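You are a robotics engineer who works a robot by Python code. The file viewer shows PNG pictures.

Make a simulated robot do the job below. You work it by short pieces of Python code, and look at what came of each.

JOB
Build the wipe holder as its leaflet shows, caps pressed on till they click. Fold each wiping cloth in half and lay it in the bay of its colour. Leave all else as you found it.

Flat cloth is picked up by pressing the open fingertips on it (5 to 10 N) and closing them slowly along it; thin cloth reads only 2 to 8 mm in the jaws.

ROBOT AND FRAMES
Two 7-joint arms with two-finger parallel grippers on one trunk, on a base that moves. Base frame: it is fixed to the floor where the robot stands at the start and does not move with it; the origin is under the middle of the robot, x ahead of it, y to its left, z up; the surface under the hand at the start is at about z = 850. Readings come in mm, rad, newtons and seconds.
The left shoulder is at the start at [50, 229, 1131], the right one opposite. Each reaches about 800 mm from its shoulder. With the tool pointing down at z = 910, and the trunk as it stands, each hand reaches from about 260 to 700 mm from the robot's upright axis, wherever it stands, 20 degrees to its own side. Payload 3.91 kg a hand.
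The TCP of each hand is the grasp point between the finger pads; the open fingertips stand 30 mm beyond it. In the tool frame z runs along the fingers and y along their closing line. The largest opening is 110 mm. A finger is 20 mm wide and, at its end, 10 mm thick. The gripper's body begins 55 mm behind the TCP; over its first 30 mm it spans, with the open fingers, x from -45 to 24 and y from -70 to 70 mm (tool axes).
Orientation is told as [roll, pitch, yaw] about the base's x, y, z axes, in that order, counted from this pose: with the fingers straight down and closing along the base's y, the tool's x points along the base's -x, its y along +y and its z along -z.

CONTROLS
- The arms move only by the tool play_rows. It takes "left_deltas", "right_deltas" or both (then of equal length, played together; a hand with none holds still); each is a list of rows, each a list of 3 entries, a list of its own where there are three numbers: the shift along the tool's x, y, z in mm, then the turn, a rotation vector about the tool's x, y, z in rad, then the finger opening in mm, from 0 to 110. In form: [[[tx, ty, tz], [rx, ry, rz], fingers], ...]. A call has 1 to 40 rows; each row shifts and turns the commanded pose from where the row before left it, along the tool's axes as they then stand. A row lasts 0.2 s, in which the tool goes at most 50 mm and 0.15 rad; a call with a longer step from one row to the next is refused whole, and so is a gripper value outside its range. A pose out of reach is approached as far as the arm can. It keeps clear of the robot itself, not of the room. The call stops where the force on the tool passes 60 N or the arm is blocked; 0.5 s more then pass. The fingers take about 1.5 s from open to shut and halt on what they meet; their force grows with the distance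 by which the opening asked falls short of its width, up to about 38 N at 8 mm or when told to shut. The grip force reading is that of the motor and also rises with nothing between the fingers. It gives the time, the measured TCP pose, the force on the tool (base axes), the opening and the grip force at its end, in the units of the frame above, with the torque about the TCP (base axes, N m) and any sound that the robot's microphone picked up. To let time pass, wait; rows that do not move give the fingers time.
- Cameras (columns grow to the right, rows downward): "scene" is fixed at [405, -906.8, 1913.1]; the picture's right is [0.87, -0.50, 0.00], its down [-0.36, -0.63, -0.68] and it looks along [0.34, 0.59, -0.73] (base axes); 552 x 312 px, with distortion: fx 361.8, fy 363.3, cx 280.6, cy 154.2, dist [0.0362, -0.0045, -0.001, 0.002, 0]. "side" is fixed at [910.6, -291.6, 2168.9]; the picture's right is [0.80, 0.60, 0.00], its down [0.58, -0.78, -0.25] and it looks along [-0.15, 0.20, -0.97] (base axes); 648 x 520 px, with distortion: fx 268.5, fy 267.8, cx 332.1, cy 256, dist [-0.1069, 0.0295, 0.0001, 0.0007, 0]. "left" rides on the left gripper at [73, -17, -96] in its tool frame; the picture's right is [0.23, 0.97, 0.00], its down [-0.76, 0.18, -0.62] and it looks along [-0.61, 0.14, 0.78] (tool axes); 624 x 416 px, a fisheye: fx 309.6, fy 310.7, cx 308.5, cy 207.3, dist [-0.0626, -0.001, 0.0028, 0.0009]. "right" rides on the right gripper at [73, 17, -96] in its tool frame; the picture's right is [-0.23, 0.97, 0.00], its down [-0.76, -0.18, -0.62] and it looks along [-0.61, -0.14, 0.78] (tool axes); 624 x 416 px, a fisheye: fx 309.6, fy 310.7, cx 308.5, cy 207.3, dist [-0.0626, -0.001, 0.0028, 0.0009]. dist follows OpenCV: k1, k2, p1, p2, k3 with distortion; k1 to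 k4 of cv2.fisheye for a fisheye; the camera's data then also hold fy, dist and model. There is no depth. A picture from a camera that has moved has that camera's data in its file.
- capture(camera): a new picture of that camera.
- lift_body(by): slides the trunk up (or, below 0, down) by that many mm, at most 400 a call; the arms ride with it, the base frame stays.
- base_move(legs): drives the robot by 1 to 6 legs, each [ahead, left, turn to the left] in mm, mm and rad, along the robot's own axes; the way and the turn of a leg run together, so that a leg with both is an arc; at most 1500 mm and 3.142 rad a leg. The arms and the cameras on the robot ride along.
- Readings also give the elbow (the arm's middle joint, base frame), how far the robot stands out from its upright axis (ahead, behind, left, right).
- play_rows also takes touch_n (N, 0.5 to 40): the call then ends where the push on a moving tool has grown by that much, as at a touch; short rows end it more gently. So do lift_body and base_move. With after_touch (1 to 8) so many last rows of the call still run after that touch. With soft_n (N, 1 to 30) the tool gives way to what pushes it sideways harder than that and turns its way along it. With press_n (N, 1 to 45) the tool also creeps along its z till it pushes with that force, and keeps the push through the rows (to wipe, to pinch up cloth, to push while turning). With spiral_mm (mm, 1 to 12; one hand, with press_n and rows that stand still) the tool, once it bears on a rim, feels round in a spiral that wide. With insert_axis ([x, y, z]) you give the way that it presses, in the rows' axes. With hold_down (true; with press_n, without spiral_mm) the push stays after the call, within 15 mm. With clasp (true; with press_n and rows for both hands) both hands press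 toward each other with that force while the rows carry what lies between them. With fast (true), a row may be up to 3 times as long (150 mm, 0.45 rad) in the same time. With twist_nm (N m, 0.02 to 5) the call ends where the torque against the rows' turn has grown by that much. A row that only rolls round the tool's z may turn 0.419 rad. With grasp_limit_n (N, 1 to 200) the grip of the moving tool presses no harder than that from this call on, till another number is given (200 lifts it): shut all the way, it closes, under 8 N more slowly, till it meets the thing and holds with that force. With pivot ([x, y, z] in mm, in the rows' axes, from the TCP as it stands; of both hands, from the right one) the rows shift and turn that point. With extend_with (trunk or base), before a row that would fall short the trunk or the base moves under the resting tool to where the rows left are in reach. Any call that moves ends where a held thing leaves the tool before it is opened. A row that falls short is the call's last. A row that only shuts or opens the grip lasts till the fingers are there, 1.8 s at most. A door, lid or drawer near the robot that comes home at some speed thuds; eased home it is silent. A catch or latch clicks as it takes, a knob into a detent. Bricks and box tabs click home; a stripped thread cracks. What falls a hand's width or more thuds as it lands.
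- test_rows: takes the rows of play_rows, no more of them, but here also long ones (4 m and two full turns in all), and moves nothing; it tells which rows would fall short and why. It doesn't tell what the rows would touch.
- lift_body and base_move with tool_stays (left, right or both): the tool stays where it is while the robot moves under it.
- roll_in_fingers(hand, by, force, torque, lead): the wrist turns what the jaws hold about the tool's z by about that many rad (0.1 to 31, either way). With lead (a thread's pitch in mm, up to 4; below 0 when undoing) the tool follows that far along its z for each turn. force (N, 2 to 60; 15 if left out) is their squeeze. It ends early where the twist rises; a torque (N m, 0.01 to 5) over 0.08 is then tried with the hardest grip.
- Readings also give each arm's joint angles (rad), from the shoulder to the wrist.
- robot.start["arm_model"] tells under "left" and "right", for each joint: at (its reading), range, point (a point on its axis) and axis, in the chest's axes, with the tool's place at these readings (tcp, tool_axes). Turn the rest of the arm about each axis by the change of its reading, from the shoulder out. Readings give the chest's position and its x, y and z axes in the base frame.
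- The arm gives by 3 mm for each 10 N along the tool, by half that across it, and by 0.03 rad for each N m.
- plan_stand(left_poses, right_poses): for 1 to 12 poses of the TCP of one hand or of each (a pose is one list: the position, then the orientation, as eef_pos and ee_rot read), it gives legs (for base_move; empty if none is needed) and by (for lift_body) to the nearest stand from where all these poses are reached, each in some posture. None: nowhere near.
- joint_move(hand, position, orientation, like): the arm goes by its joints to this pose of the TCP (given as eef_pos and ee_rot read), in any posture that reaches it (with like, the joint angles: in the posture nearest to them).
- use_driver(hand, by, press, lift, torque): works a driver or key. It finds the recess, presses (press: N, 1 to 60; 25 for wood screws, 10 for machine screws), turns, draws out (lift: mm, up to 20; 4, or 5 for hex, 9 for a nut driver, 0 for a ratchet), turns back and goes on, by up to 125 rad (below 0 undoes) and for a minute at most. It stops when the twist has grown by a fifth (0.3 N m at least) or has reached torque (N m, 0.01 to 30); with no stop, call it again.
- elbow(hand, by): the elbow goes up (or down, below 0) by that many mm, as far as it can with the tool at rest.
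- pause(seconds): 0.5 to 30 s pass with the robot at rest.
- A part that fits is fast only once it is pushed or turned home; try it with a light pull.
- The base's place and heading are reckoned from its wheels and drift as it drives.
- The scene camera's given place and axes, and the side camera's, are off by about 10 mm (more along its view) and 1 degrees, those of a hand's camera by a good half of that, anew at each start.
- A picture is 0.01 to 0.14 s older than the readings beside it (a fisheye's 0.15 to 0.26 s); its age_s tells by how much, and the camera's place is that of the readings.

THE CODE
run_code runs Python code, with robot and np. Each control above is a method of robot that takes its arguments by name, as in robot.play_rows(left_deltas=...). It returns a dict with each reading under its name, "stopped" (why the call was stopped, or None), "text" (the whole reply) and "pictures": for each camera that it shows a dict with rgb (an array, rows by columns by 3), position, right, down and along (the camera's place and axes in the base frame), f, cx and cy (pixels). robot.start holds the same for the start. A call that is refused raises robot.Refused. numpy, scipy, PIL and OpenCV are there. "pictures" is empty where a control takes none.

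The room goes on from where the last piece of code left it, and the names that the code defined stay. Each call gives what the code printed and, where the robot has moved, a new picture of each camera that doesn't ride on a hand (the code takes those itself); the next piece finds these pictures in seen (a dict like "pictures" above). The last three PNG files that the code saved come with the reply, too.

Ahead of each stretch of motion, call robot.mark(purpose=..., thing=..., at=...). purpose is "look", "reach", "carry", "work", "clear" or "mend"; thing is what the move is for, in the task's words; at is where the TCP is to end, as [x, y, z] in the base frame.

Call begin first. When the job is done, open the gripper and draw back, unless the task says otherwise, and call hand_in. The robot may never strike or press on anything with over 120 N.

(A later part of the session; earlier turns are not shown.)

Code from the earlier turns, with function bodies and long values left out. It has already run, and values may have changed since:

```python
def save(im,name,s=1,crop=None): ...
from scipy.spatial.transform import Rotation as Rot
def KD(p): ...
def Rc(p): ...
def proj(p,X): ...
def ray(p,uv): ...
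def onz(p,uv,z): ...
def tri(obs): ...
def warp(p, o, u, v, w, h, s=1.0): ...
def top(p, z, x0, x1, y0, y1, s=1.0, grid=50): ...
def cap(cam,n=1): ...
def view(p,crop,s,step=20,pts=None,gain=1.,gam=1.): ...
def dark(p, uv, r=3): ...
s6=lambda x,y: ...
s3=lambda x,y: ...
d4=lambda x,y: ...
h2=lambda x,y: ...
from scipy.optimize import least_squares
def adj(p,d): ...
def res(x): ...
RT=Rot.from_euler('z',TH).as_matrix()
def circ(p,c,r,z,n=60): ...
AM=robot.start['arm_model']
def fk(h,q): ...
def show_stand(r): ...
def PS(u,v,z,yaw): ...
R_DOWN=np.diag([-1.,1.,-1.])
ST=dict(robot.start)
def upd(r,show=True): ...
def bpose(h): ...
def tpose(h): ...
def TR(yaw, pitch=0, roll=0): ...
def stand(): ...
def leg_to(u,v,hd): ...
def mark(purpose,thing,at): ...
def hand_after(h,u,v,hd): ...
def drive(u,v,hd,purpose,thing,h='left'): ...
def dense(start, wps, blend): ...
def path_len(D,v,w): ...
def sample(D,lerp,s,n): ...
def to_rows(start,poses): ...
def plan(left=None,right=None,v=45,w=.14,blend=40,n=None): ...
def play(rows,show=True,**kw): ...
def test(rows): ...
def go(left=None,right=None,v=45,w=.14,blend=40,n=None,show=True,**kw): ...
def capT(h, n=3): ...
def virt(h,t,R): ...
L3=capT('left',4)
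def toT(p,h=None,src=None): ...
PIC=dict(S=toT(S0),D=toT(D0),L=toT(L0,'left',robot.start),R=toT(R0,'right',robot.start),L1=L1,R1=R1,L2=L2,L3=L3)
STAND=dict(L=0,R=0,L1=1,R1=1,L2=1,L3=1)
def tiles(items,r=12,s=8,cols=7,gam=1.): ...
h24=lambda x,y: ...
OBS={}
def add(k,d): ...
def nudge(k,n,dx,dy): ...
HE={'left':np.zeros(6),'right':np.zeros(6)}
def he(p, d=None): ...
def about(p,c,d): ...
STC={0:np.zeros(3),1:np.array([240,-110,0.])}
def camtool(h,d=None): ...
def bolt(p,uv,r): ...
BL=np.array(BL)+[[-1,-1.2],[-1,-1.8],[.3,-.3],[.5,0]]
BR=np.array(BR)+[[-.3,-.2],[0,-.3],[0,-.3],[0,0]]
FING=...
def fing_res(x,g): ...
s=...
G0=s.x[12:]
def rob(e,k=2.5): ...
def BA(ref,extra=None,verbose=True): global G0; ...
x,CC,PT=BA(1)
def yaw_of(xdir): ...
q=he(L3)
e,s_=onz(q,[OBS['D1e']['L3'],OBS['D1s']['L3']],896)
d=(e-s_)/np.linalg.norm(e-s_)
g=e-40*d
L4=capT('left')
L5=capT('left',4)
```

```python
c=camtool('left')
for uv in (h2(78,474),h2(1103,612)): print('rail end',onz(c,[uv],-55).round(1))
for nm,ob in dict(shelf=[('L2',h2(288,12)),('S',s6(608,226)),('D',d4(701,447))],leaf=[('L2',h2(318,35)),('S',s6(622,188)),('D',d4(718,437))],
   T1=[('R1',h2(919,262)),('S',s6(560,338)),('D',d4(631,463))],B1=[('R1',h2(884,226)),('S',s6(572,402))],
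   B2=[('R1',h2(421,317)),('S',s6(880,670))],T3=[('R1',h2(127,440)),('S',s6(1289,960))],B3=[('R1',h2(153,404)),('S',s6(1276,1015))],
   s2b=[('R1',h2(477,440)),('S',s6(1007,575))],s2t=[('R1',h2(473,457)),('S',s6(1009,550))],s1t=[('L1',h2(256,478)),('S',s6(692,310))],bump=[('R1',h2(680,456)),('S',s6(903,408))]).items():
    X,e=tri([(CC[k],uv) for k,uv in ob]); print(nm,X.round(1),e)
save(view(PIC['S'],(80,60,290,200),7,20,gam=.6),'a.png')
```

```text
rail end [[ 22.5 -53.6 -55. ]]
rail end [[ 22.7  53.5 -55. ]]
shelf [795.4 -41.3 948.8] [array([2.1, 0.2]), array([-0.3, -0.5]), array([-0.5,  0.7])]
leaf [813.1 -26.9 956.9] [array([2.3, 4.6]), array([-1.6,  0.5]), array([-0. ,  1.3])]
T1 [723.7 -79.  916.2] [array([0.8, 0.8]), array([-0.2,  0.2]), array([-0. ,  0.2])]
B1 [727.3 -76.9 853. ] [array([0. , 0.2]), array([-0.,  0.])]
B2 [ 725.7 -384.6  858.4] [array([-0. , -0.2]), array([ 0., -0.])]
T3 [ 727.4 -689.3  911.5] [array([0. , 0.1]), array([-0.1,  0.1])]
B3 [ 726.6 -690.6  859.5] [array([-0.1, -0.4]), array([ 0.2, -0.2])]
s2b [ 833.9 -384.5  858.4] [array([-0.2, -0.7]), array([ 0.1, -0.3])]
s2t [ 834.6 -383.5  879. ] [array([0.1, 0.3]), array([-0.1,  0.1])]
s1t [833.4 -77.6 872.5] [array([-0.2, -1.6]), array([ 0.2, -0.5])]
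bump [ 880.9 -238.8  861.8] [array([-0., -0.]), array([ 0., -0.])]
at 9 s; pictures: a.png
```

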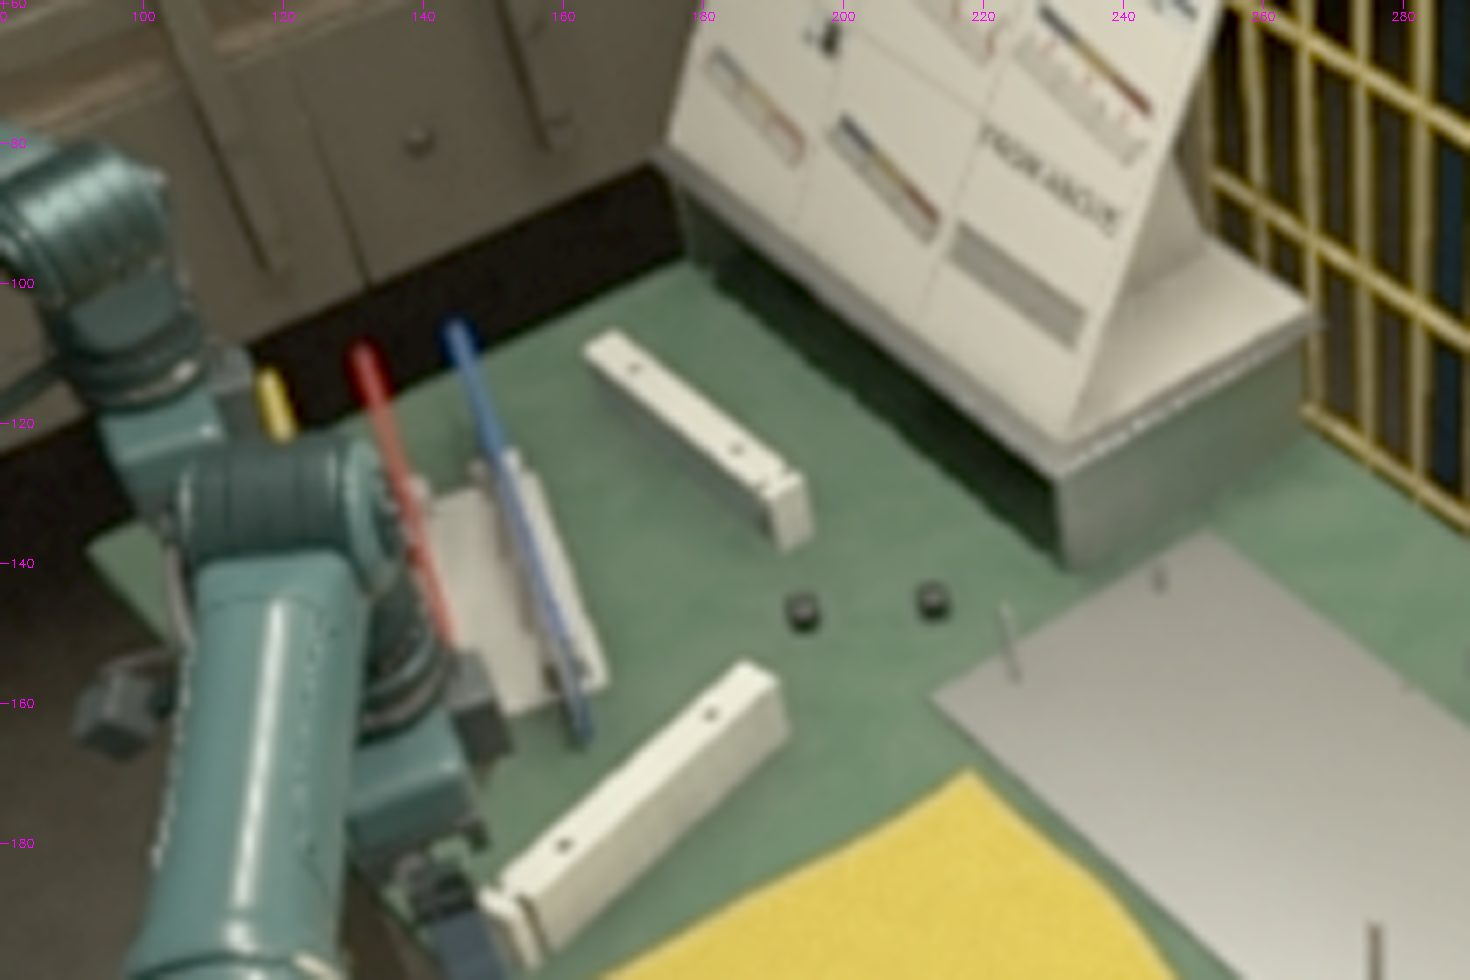

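```python
def still(rows,n=2):
    return {k:v+[[[0,0,0],[0,0,0],v[-1][2]]]*n for k,v in rows.items()}
def poses_of(h,rows):
    p,R=tpose(h); out=[]
    for t,r,w in rows[h+'_deltas']:
        p=p+R@t; R=R@Rot.from_rotvec(r).as_matrix(); out.append((p,R))
    return out
g=tpose('left')[0]
rows=plan(left=[(g+[0,0,60],None),([680,40,1003],TR(-62)),([690,-50,1003],TR(-15)),([720,-56,1003],TR(0))],blend=45)
for p,R in poses_of('left',rows):
    e=np.array([p+R@[x,12,40] for x in np.linspace(-120,0,13)]); m=e[:,1]>-38
    print(p.round(),e[0].round(),e[m,0].max().round() if m.any() else None)
test(rows)
```

```text
[695. 226. 915.] [711. 106. 875.] 711.0
[693. 208. 953.] [715.  89. 914.] 715.0
[690. 166. 969.] [724.  50. 929.] 724.0
[687. 123. 980.] [732.  11. 941.] 732.0
[683.  80. 992.] [740. -26. 952.] 740.0
[ 681.   41. 1001.] [752. -57. 961.] 737.0
[ 682.   21. 1003.] [766. -66. 963.] 741.0
[ 684.    5. 1003.] [779. -69. 963.] 743.0
[ 686.  -10. 1003.] [790. -71. 963.] 741.0
[ 687.  -25. 1003.] [799. -71. 963.] 728.0
[ 690.  -40. 1003.] [806. -70. 963.] 712.0
[ 697.  -50. 1003.] [817. -63. 963.] None
[ 712.  -54. 1003.] [833. -51. 963.] None
[ 720.  -56. 1003.] [840. -44. 963.] None
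test 14 rows: every row is in reach
at 9 s; pictures: scene, side
```

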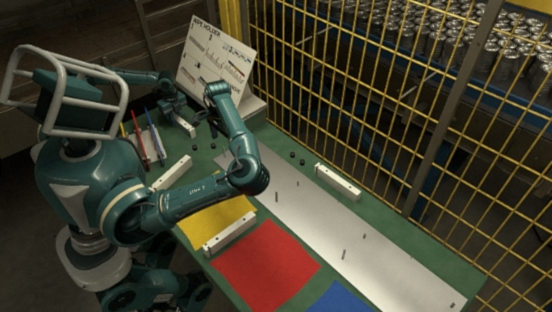

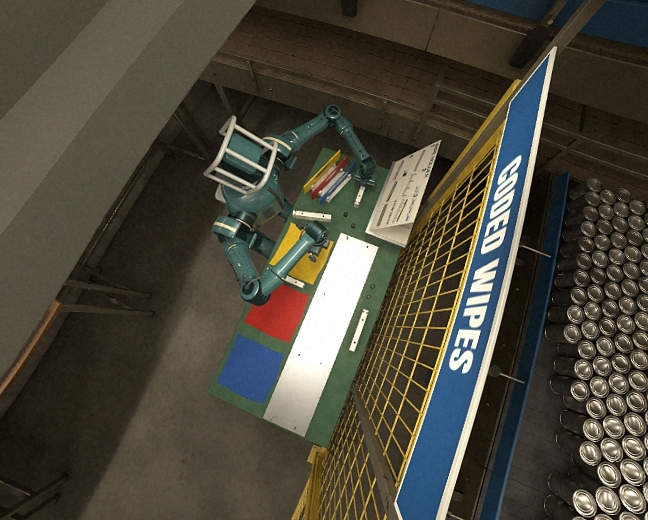

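```python
mark('carry','first divider',[765,-78,897])
r=play(still(rows))
L6=capT('left',4); R2=capT('right',4)
save(view(L6,(0,0,624,416),2.4,50),'l.png'); save(view(R2,(0,0,624,416),2.4,50),'r.png')
```

```text
t 12.8 stopped: None
left [ 720.6  -56.5 1001.2] [ 0.11 -0.17 -0.01] F [ 0.3 -0.2 -2. ] w 23.7 g 38.4 q [ 1.8   0.36 -1.69  1.54  1.78 -1.54  1.16]
right [ 643.8 -229.5 1104.9] [-0.52 -0.17 -0.07] F [-0.4 -0.3 -0.3] w 109.9 g 0.1 q [ 2.05  0.62 -1.62  1.84 -1.14  1.69 -1.91]
["left joints allow a turn about the tool's z of: [4.189, -1.92]"]
at 13 s; pictures: scene, side, l.png, r.png
```

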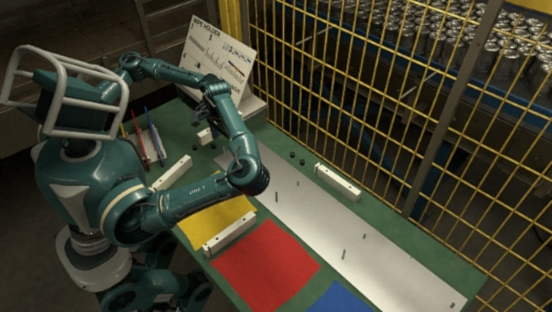

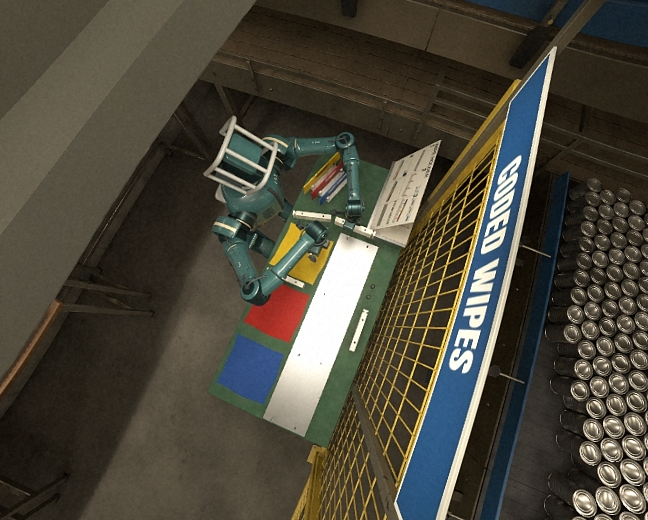

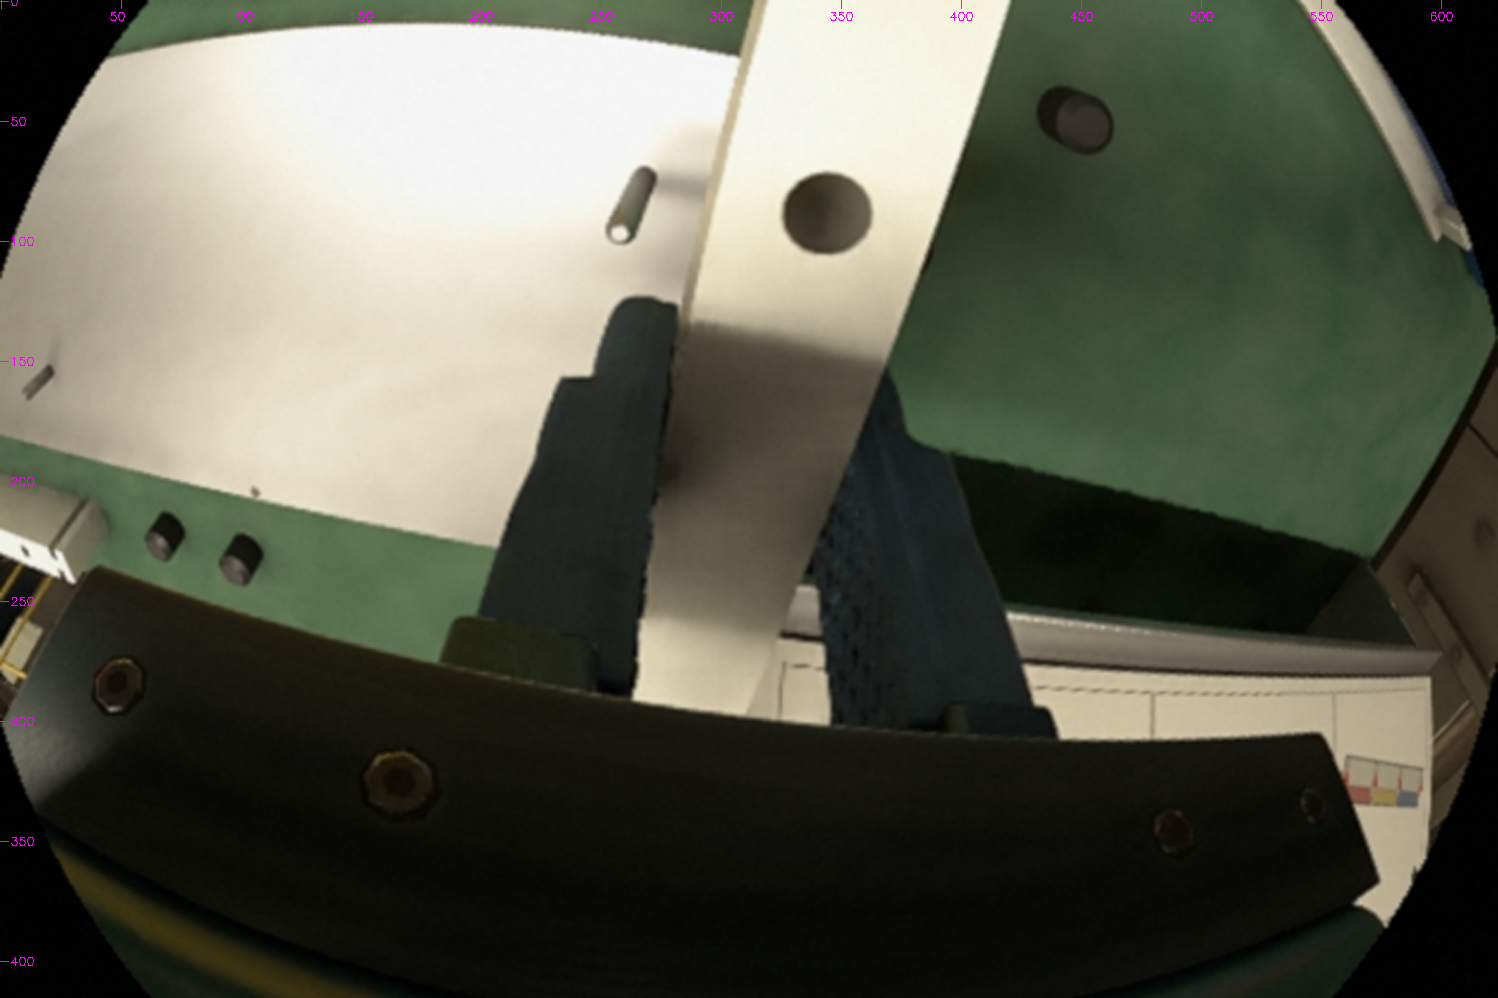

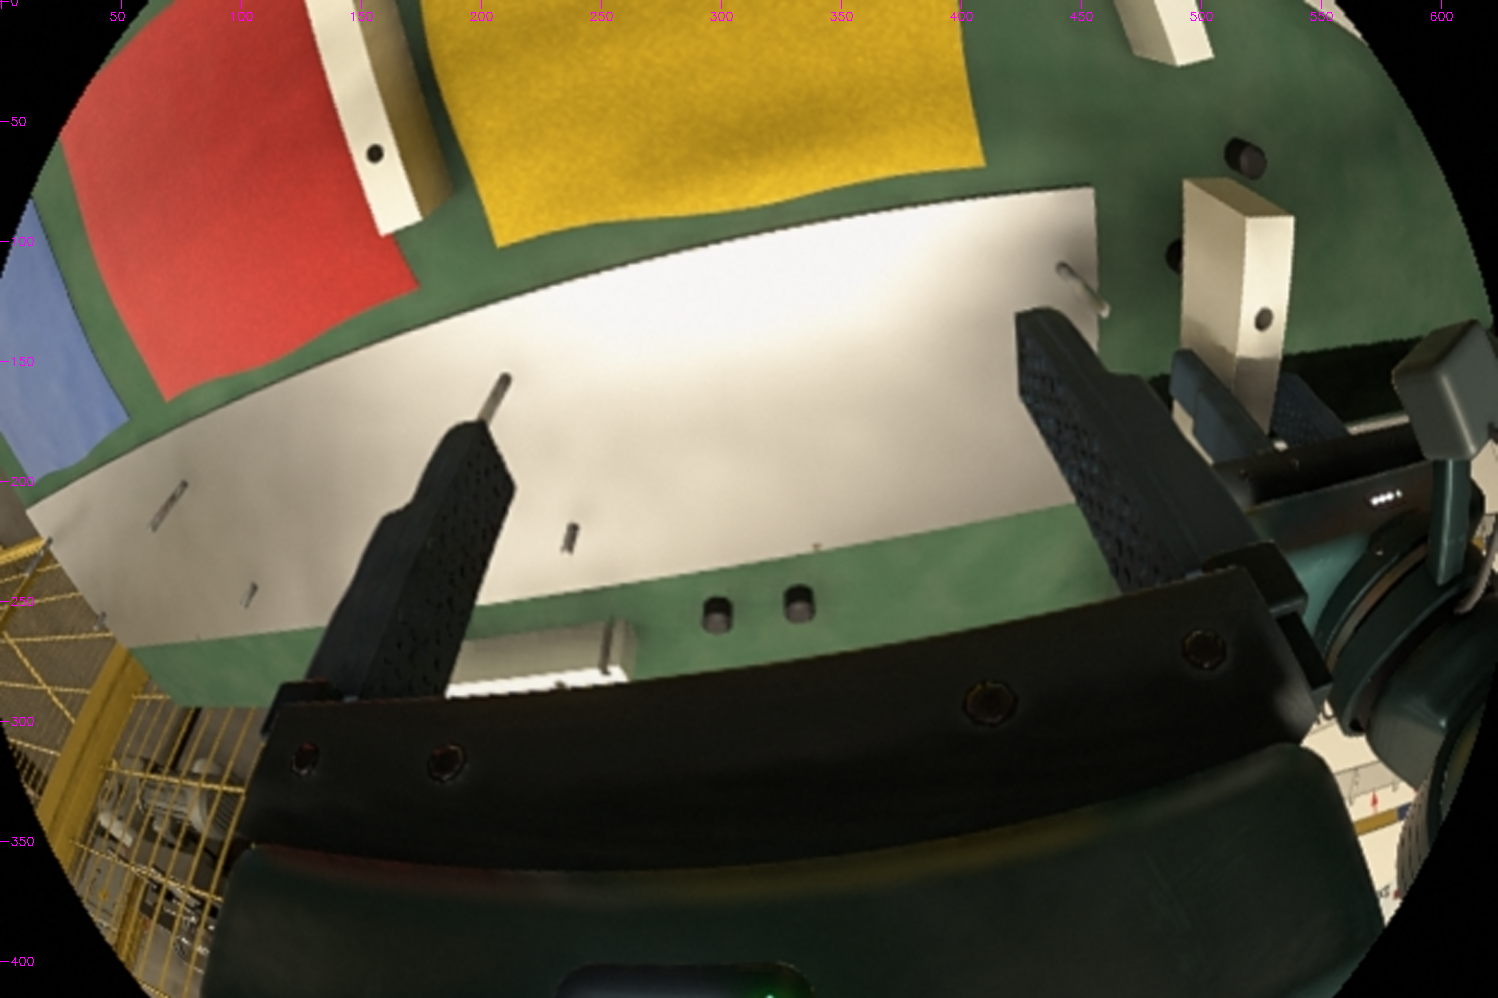

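```python
from scipy.ndimage import map_coordinates, gaussian_filter1d
def edge(p,A,B,rng=4,n=30,sign=0,ch=None):
    # sub-pixel edge near the 3D segment A-B; sign: +1 if brighter on the image-normal side
    X=np.linspace(A,B,n); uv=proj(p,X); t=np.gradient(uv,axis=0); t/=np.linalg.norm(t,axis=1)[:,None]; nr=np.c_[-t[:,1],t[:,0]]
    im=p['rgb'].astype(float); g=im.mean(2) if ch is None else im@np.array(ch,float)
    s=np.arange(-rng,rng+.01,.1); out=[]
    for a,m,tt in zip(uv,nr,t):
        if not(2<a[0]<g.shape[1]-3 and 1<a[1]<g.shape[0]-2): continue
        pr=np.mean([map_coordinates(g,[a[1]+s*m[1]+k*tt[1],a[0]+s*m[0]+k*tt[0]],order=1,mode='nearest') for k in(-1,0,1)],0)
        d=np.gradient(gaussian_filter1d(pr,6)); d=np.abs(d) if sign==0 else d*sign
        i=np.argmax(d)
        if 0<i<len(s)-1: out.append(a+s[i]*m)
    return np.array(out)
def line(p,uv,z):
    X=onz(p,uv,z)[:,:2]; k=np.ones(len(X),bool)
    for it in range(4):
        c=X[k].mean(0); d=np.linalg.svd(X[k]-c)[2][0]; e=(X-c)@[-d[1],d[0]]; k=np.abs(e)<max(2.2*e[k].std(),.05)
    if d@(X[-1]-X[0])<0: d=-d
    return c,d,e[k].std(),k.sum()
def ring(p,c,r,z,rng=4,n=36,sign=1,arc=(0,360)):
    # circle at height z near centre c (xy), radius r
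    for it in range(2):
        a=np.radians(np.linspace(arc[0],arc[1],n,endpoint=False)); uv=proj(p,np.c_[c[0]+r*np.cos(a),c[1]+r*np.sin(a),np.full(n,z)]); m0=proj(p,[c[0],c[1],z])[0]
        g=p['rgb'].astype(float).mean(2); s=np.arange(-rng,rng+.01,.1); pts=[]
        for q in uv:
            m=(q-m0)/np.linalg.norm(q-m0); pr=map_coordinates(g,[q[1]+s*m[1],q[0]+s*m[0]],order=1,mode='nearest'); d=np.gradient(gaussian_filter1d(pr,6)); d=np.abs(d) if sign==0 else d*sign
            pts.append(q+s[np.argmax(d)]*m)
        X=onz(p,pts,z)[:,:2]
        f=least_squares(lambda x:np.hypot(*(X-x[:2]).T)-x[2],[c[0],c[1],r],loss='soft_l1',f_scale=.08); c=f.x[:2]; r=f.x[2]
    return c,r,np.median(np.abs(f.fun))
def intool(p):
    c=camtool(p['hand']); c['rgb']=p['rgb']; return c
def held_div(p,z,huv):
    c=intool(p); h0=onz(c,[huv],z)[0]; hc,hr,e=ring(c,h0[:2],4.5,z,6)
    E=[]
    for y in(-12,12):
        uv=edge(c,[58,y+hc[1],z],[-18,y+hc[1],z],4,40); E.append(line(c,uv,z))
    print('hole',hc.round(2),round(hr,2),round(e,2),[(a.round(2),round(float(np.degrees(np.arctan2(-d[1],-d[0]))),2),round(s,2),n) for a,d,s,n in E])
    return np.r_[hc,z]
for p in(L5,L6): H=held_div(p,-4.0,h24(827,212))
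q=he(L6)
for u in(679.5,888):
    c,d,s,n=line(q,edge(q,[u,-300,857],[u,-75 if u<700 else -130,857],5),857); print(c,np.degrees(np.arctan2(d[1],d[0]))-90,s,n)
save(view(L6,(235,55,295,115),14,5),'a.png')
```

```text
hole [38.67  0.13] 4.76 0.04 [(array([ 20.  , -11.73]), -0.72, np.float64(0.58), np.int64(40)), (array([22.23, 11.8 ]), -0.22, np.float64(0.05), np.int64(35))]
hole [38.58 -0.42] 4.72 0.03 [(array([ 20.79, -11.97]), -0.55, np.float64(0.14), np.int64(31)), (array([22.62, 11.4 ]), -0.11, np.float64(0.02), np.int64(35))]
[ 678.22728369 -187.72948949] 0.2981209170669672 0.07584537421287463 30
[ 887.17479291 -213.66081907] 0.5913244342028605 0.1171852260534397 29
at 13 s; pictures: a.png
```

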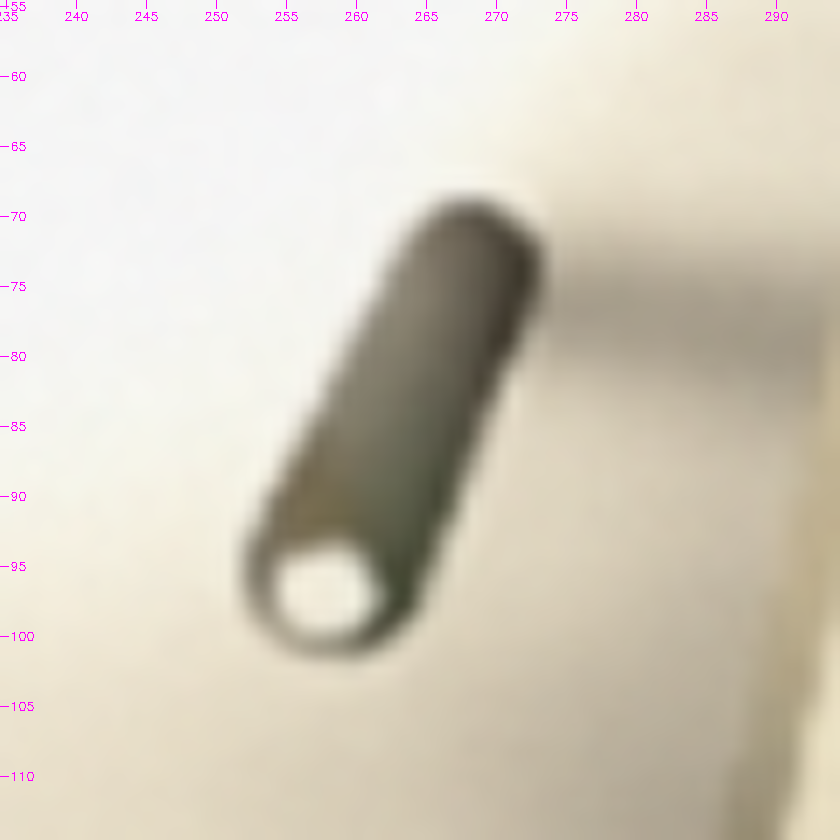

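```python
H=held_div(L6,-2.1,h24(827,212))
for zb in(853,855,857):
    b=onz(q,[(268.3,73.9)],zb)[0]
    zs=np.arange(900,925,.25); e=[np.linalg.norm(onz(q,[(257.9,96.7)],z)[0,:2]-b[:2]) for z in zs]; zt=zs[np.argmin(e)]
    print(b.round(2),onz(q,[(257.9,96.7)],zt).round(2),min(e))
print(tri([(q,(257.9,96.7)),(he(R2),h2(919,262))]))
print(tri([(q,h24(48,370)),(he(R2),h24(573,528))]),tri([(q,h24(255,491)),(he(R2),h24(817,547))]))
save(view(R2,(425,65,475,140),12,5),'a.png')
```

```text
hole [38.09 -0.05] 4.84 0.03 [(array([ 21.37, -11.78]), -0.89, np.float64(0.18), np.int64(32)), (array([24.38, 12.06]), -0.13, np.float64(0.02), np.int64(33))]
[722.93 -85.38 853.  ] [[722.89 -85.36 909.5 ]] 0.04152721828055169
[722.4  -85.26 855.  ] [[722.36 -85.24 911.  ]] 0.039876594715233575
[721.87 -85.14 857.  ] [[721.84 -85.12 912.5 ]] 0.038229504086393556
(array([718.92852866, -84.49513916, 921.39053289]), [array([-0.2,  0.4]), array([ 0. , -0.2])])
(array([ 826.16894948, -379.47093193,  868.78285722]), [array([-0.1,  0.6]), array([-0.1, -0.5])]) (array([ 873.22770521, -238.80732706,  867.70084958]), [array([-0.1,  0.7]), array([-0.1, -0.5])])
at 13 s; pictures: a.png
```

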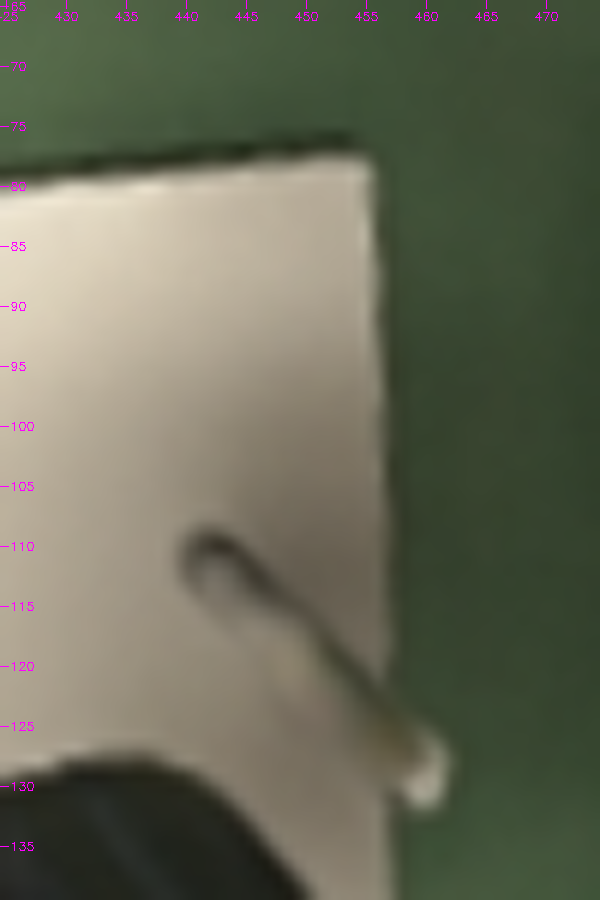

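```python
def over(pin,yaw,Ht,z):
    R=TR(yaw); t=np.r_[pin,0]-R@Ht; t[2]=z; return t,R
Hb=np.array([38.1,-.05,42.9])
t,R=over([722.3,-85.2],.41,Hb,962)
mark('carry','first divider',[t[0],t[1],898])
r=play(still(plan(left=[(t+[-8,0,25],R),(t,R)],v=22,blend=20),1))
print('err',tpose('left')[0]-t)
L7=capT('left',3); R3=capT('right',3)
save(np.hstack([view(L7,(200,0,450,200),3,50),view(R3,(390,50,540,170),5,50)]),'a.png')
```

```text
t 14.3 stopped: None
left [759.8 -85.  961.6] [0.23 0.   0.62] F [ 0.3 -0.1 -1.6] w 23.7 g 38.1 q [ 1.72  0.21 -1.74  1.3   1.75 -1.49  1.07]
right [ 643.7 -229.5 1105. ] [-0.52 -0.17 -0.07] F [-0.3 -0.3  0.1] w 109.9 g 0.1 q [ 2.05  0.62 -1.62  1.84 -1.14  1.69 -1.91]
["left joints allow a turn about the tool's z of: [4.014, -1.92]"]
err [-0.59414548 -0.09097825 -0.4       ]
at 14 s; pictures: scene, side, a.png
```

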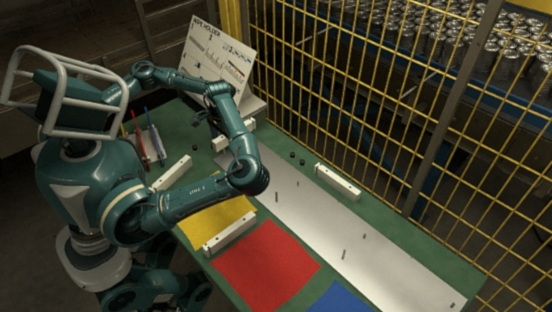

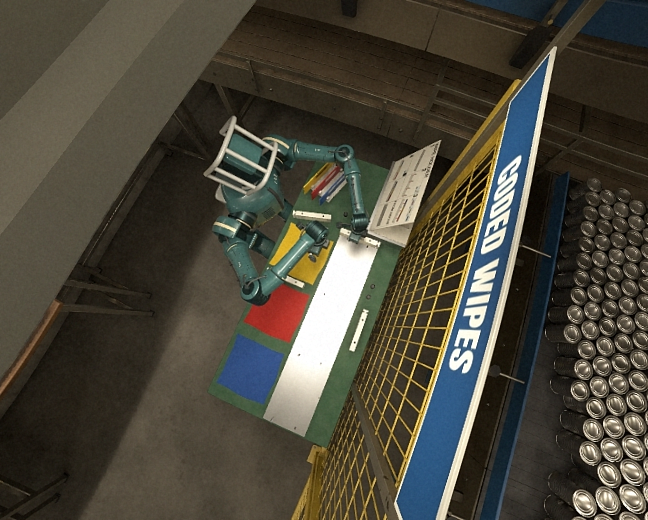

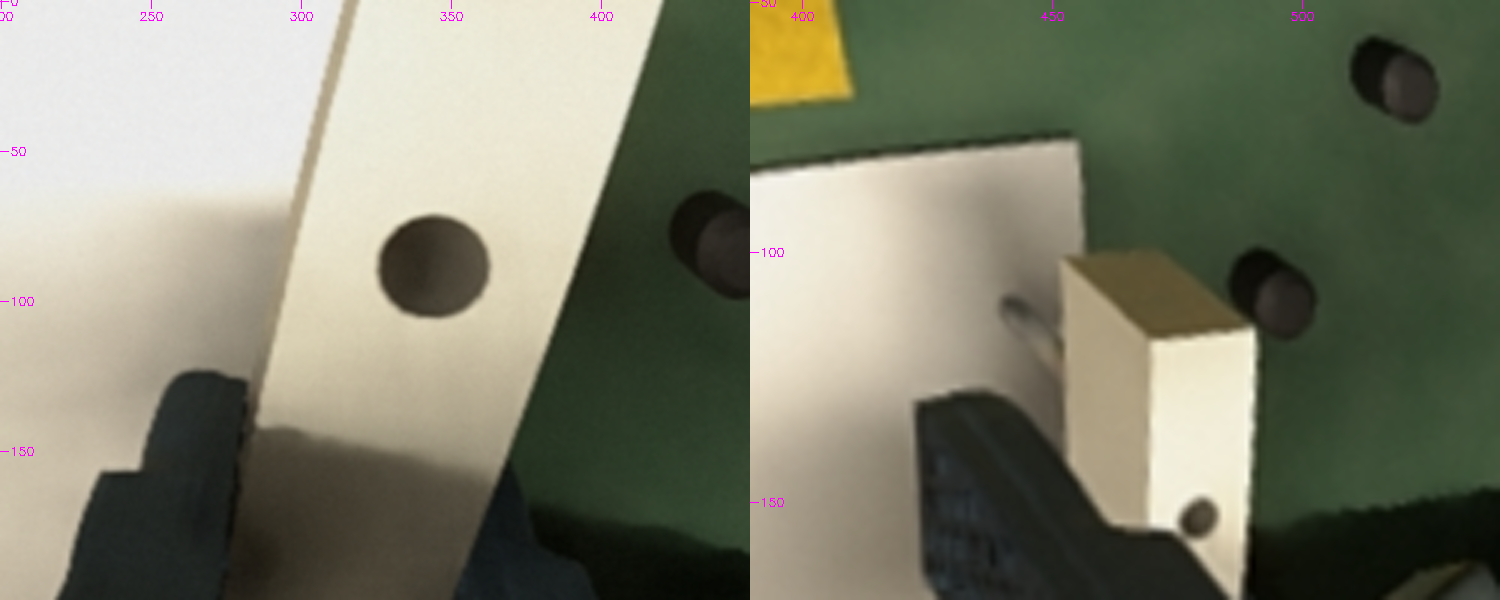

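```python
qr=he(R3); print(onz(qr,[(442.2,111.3)],856),onz(qr,[(459.7,129)],912),onz(qr,[dark(R3,(479,153),5)],964.3))
t2=t.copy(); t2[2]=894
rows=plan(left=[(t-[0,0,6],R),(t2,R)],v=5,blend=0)
r=play(rows,touch_n=6)
L8=capT('left',3); R4=capT('right',3)
save(np.hstack([view(L8,(200,0,450,200),3,50),view(R4,(390,50,540,170),5,50)]),'a.png')
```

```text
[[723.41064917 -79.41099393 856.        ]] [[722.21035683 -79.57399515 912.        ]] [[724.33004735 -80.8806428  964.3       ]]
t 18.1 stopped: stopped in row 15 (left hand): the force on the tool changed by as much as was asked; the commanded pose now lies on the row's line, as far along as the tool got
left [760.1 -85.5 897.9] [ 0.11 -0.11  0.62] F [-0.8 -0.   0.6] w 23.7 g 37.8 q [ 1.61  0.21 -1.77  1.29  1.66 -1.4   1.08]
right [ 643.6 -229.6 1105. ] [-0.52 -0.17 -0.07] F [-0.5 -0.2 -0.1] w 109.9 g 0.1 q [ 2.05  0.62 -1.62  1.84 -1.14  1.69 -1.91]
["left joints allow a turn about the tool's z of: [4.014, -1.92]", "stopped in row 15 (left hand): the force on the tool changed by as much as was asked; the commanded pose now lies on the row's line, as far along as the tool got"]
at 18 s; pictures: scene, side, a.png
```

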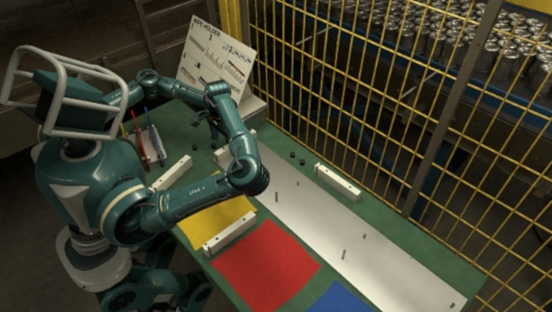

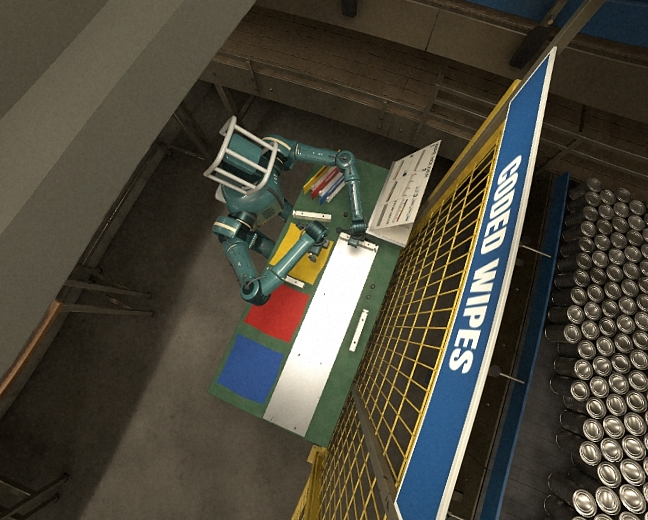

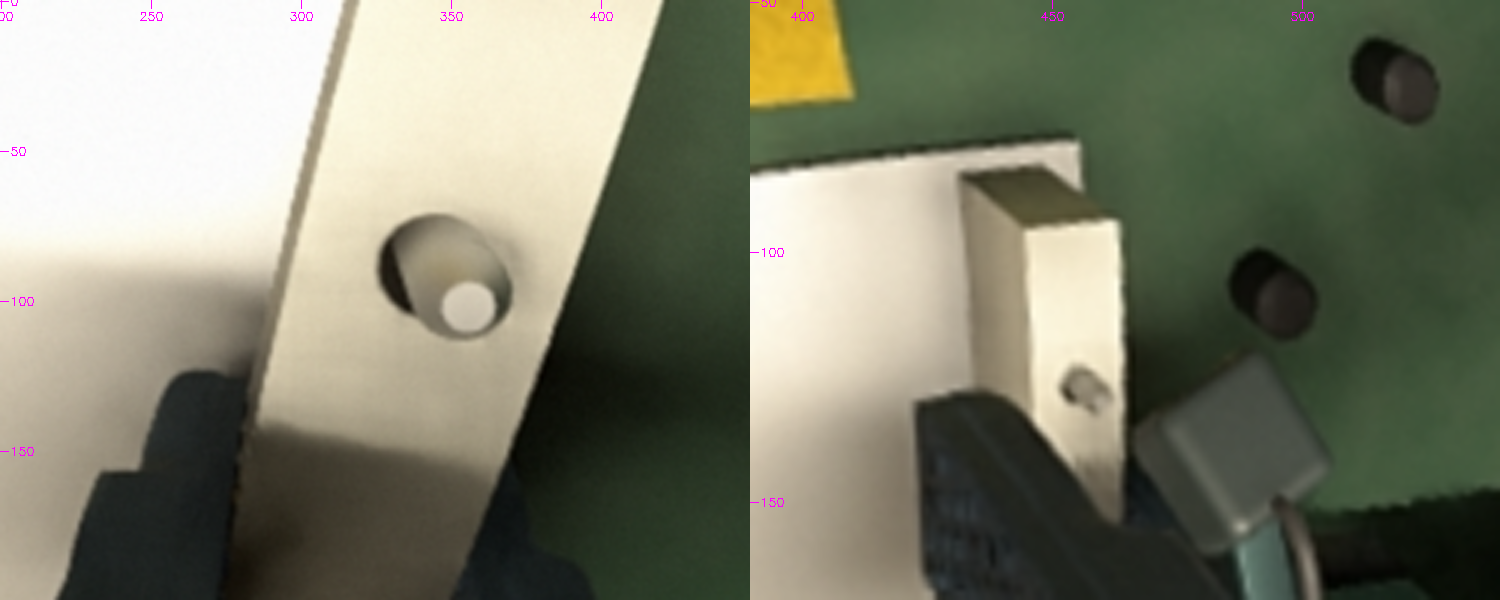

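```python
p0,R0_=tpose('left')
mark('clear','first divider',[530,250,1030])
rows=plan(left=[(p0+[0,0,70],None,45),([700,-40,1010],TR(-15),45),([530,250,1030],TR(-100),45)],blend=40)
rows={'left_deltas':[[[0,0,0],[0,0,0],42.]]+[[a,b,42.] for a,b,c in rows['left_deltas']]}
test(rows)
r=play(still(rows,1))
def chest():
    return np.array(ST['chest position'])@RT, RT.T@np.array(ST['chest axes']).T
def fkT(h,q):
    c,C=chest(); p,R,pts,ax=fk(h,q); return c+C@p,C@R,c+pts@C.T
def ik(h,t,R,q0,w=.02):
    rg=np.array(AM[h]['range'])
    def f(q):
        p,Q,_=fkT(h,q); return np.r_[(p-t),300*Rot.from_matrix(Q.T@R).as_rotvec(),w*(q-q0)*50]
    s=least_squares(f,np.clip(q0,rg[:,0]+.02,rg[:,1]-.02),bounds=(rg[:,0]+.01,rg[:,1]-.01)); return s.x,np.linalg.norm(s.fun[:6])
d2=PT['D2e']-PT['D2s']; d2/=np.linalg.norm(d2); g2=PT['D2e']-40*d2; print(g2,yaw_of(d2))
qs=np.array(ST['right_joint angles']); tgt=np.r_[g2[:2],1000]
qg,e=ik('right',tgt,TR(yaw_of(d2)),np.array([1.9,.6,-1.6,1.8,1.9,-1.6,-2.1])); print(qg.round(2),e)
for a in np.linspace(0,1,9):
    p,Q,pts=fkT('right',qs+(qg-qs)*a); print((p+Q[:,2]*30).round(),pts[5].round(),pts[3].round())
print(fkT('left',ST['left_joint angles'])[2].round())
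```

```text
test 16 rows: every row is in reach
t 22.1 stopped: None
left [ 531.8  251.7 1029.8] [  -0.11   -0.4  -100.4 ] F [-0.  -0.2  0. ] w 41.6 g 0.0 q [ 1.81  1.6  -1.46  2.29  1.81 -1.83 -1.02]
right [ 643.8 -229.7 1105. ] [-0.52 -0.17 -0.07] F [-0.2 -0.1  0. ] w 109.9 g 0.0 q [ 2.05  0.62 -1.63  1.84 -1.14  1.69 -1.91]
["left joints allow a turn about the tool's z of: [1.92, -4.014]"]
[528.71155711 -31.67821882 897.04636276] -165.1041110945036
[ 1.88  0.02 -1.62  1.88  1.85 -1.44 -1.56] 0.0039019225744450583
[ 644. -230. 1075.] [ 643. -228. 1295.] [ 527. -503. 1253.]
[ 580. -108. 1090.] [ 637. -199. 1283.] [ 540. -482. 1253.]
[ 537.  -11. 1149.] [ 628. -171. 1270.] [ 552. -461. 1252.]
[ 541.   58. 1212.] [ 617. -144. 1256.] [ 562. -439. 1250.]
[ 585.  101. 1234.] [ 603. -118. 1243.] [ 571. -417. 1246.]
[ 634.  118. 1194.] [ 588.  -94. 1229.] [ 578. -394. 1242.]
[ 648.  103. 1107.] [ 570.  -71. 1216.] [ 583. -371. 1237.]
[ 607.   51. 1016.] [ 550.  -51. 1203.] [ 587. -348. 1231.]
[529. -32. 970.] [ 529.  -32. 1190.] [ 589. -324. 1225.]
[[ 292.   54. 1131.]
 [ 292.  119. 1131.]
 [ 290.  212. 1131.]
 [ 303.  429. 1137.]
 [ 385.  383. 1166.]
 [ 532.  253. 1220.]
 [ 532.  252. 1165.]]
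at 22 s; pictures: scene, side
```

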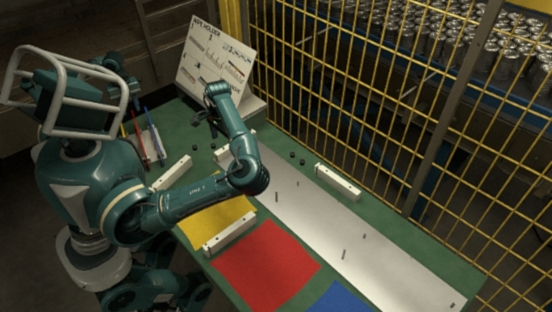

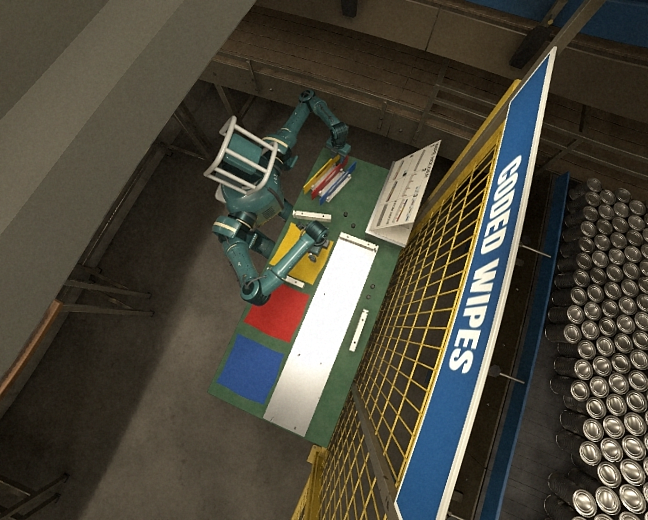

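```python
def jmove(h,t,R,like):
    Rb=RT@R; e=Rot.from_matrix(Rb@R_DOWN.T).as_euler('xyz')
    return upd(robot.joint_move(hand=h,position=[float(a) for a in RT@np.array(t,float)],orientation=[float(a) for a in e],like=[float(a) for a in like]))
qg,e=ik('right',tgt,TR(yaw_of(d2)),np.array([1.85,.2,-1.6,1.88,1.85,-1.5,-1.6]))
mark('reach','second divider',tgt)
try:
    r=jmove('right',tgt,TR(yaw_of(d2)),qg)
    R5=capT('right',4); save(view(R5,(0,0,624,416),2.4,50),'r.png')
except robot.Refused as e: print('refused',e)
```

```text
t 27.1 stopped: None
left [ 531.9  251.6 1030. ] [  -0.11   -0.4  -100.28] F [ 0.1 -0.  -0.1] w 41.6 g 0.1 q [ 1.81  1.59 -1.45  2.29  1.81 -1.84 -1.02]
right [ 528.3  -32.3 1000.7] [  -0.11    0.29 -165.08] F [-0.2  0.   0.1] w 109.9 g 0.0 q [ 1.87  0.02 -1.61  1.89  1.84 -1.45 -1.56]
at 27 s; pictures: scene, side, r.png
```

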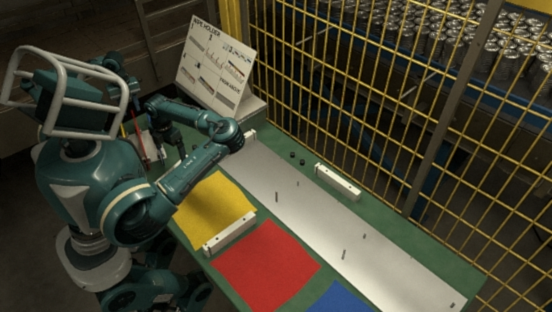

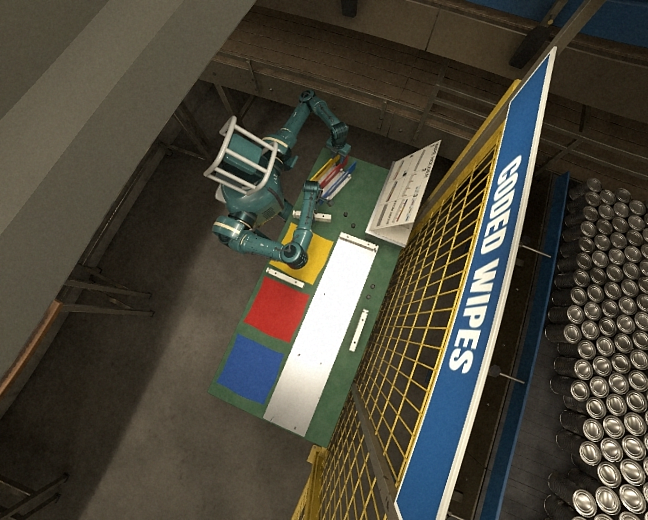

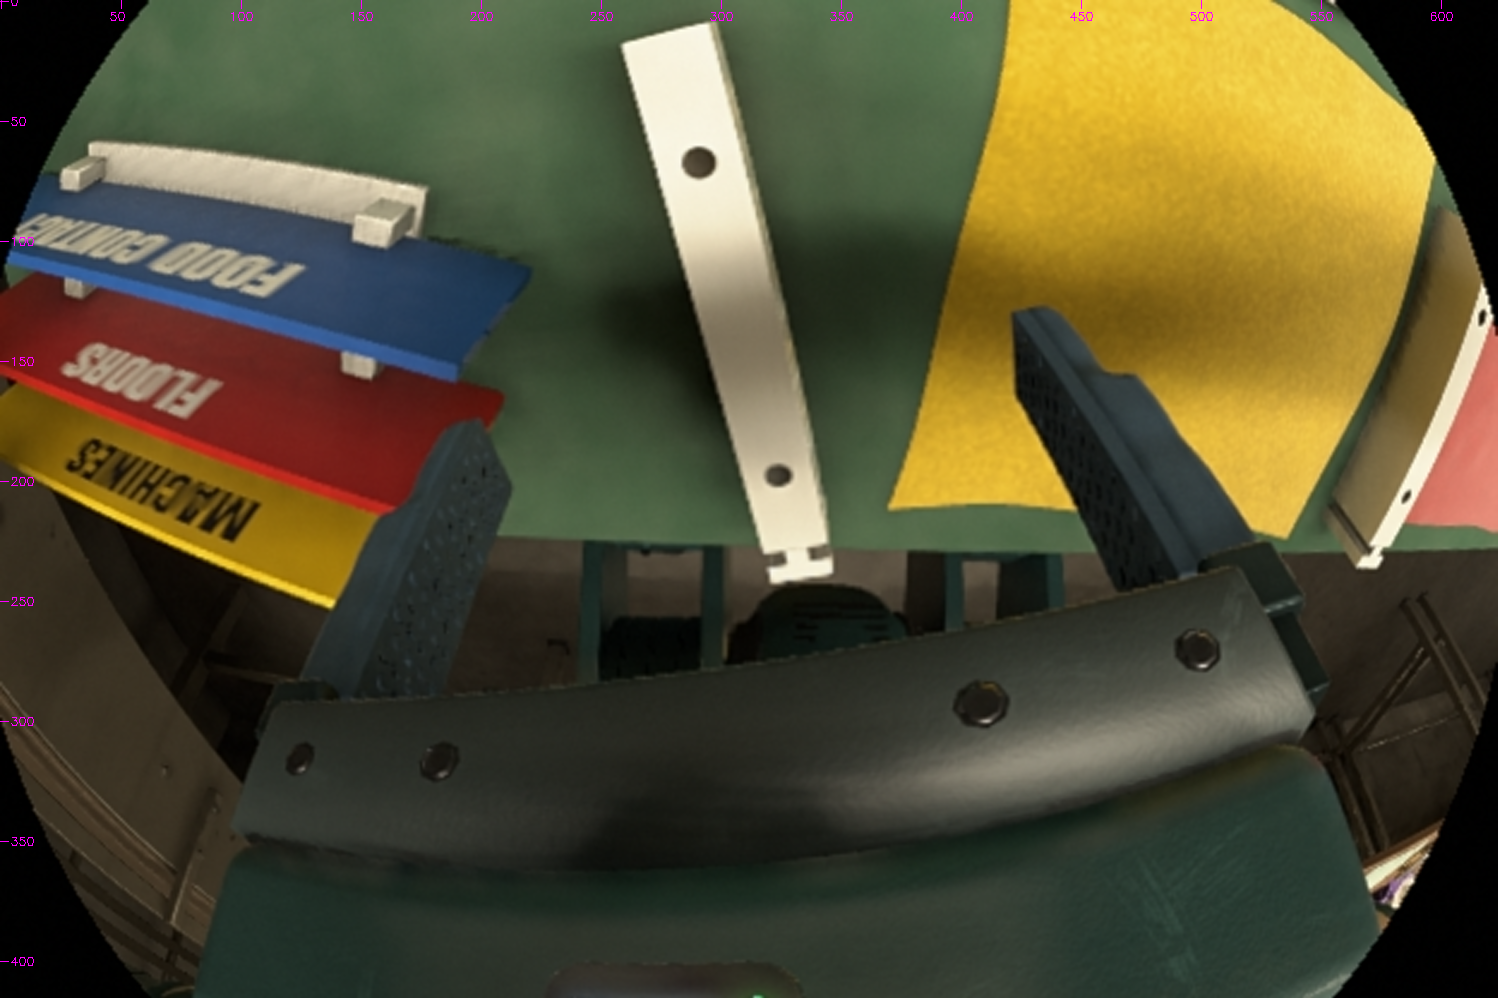

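```python
def holes(p,uve,uvs,z=895):
    q=he(p); out=[]
    for uv in(uve,uvs):
        c0=onz(q,[uv],z)[0]; c,r,e=ring(q,c0[:2],4.7,z,3); out.append(np.r_[c,z]); print('hole',c.round(2),round(r,2),round(e,2))
    e,s=out; print('spacing',np.linalg.norm(e-s).round(2),'yaw',yaw_of(e-s).round(2),'cam z',q['position'][2].round(1))
    return e,s
e,s_=holes(R5,h24(699,161),h24(778,474))
d=(e-s_)/np.linalg.norm(e-s_); g=e-45*d; g[2]=892; print(g)
```

```text
hole [560.96 -17.19] 4.65 0.05
hole [455.89 -44.97] 4.54 0.08
spacing 108.68 yaw -165.19 cam z 1097.7
[517.4516764  -28.69499898 892.        ]
at 27 s; pictures: none, as the robot has not moved
```

```python
e,s_=holes(R5,h24(699,161),h24(778,474),893)
d=(e-s_)/np.linalg.norm(e-s_); g=e-45*d; g[2]=890
def setw(rows,h,w):
    rows[h+'_deltas']=[[a,b,float(w)] for a,b,c in rows[h+'_deltas']]; return rows
mark('reach','second divider',g)
R=TR(yaw_of(d)); p0=tpose('right')[0]
rows=plan(right=[([g[0],g[1]-2,980],R)],n=3); rows=setw(rows,'right',42)
st=(np.array([g[0],g[1]-2,980]),R,42); D,lerp=dense(st,[(g+[0,0,45],R),(g,R)],10)
rows['right_deltas']+=to_rows(st,sample(D,lerp,path_len(D,30,.1),4))
r=play(rows)
def shut(h,**kw): return play({h+'_deltas':[[[0,0,0],[0,0,0],0]]},**kw)
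r=shut('right')
R6=capT('right',4); save(view(R6,(0,0,624,416),2,50),'r.png')
```

```text
hole [560.54 -17.07] 4.7 0.05
hole [454.42 -45.15] 4.59 0.06
spacing 109.77 yaw -165.18 cam z 1097.7
t 29.0 stopped: None
left [ 531.8  251.7 1029.9] [  -0.23   -0.4  -100.28] F [-0.2 -0.1  0.3] w 41.6 g 0.0 q [ 1.81  1.59 -1.46  2.29  1.81 -1.84 -1.02]
right [516.6 -28.6 888.6] [   0.23    0.   -165.03] F [-0.4 -0.2  0.1] w 42.3 g 0.0 q [ 1.71 -0.05 -1.84  1.9   1.61 -1.27 -1.47]
["right joints allow a turn about the tool's z of: [4.538, -1.396]"]
t 29.7 stopped: None
left [ 532.   251.6 1030. ] [  -0.11   -0.4  -100.28] F [-0.1 -0.2  0.2] w 41.6 g 0.1 q [ 1.81  1.59 -1.46  2.29  1.81 -1.84 -1.02]
right [516.7 -28.2 889.3] [   0.11    0.   -165.03] F [-0.3  0.4  0.1] w 23.7 g 38.0 q [ 1.71 -0.05 -1.84  1.9   1.62 -1.27 -1.47]
["right joints allow a turn about the tool's z of: [4.538, -1.396]"]
at 30 s; pictures: scene, side, r.png
```

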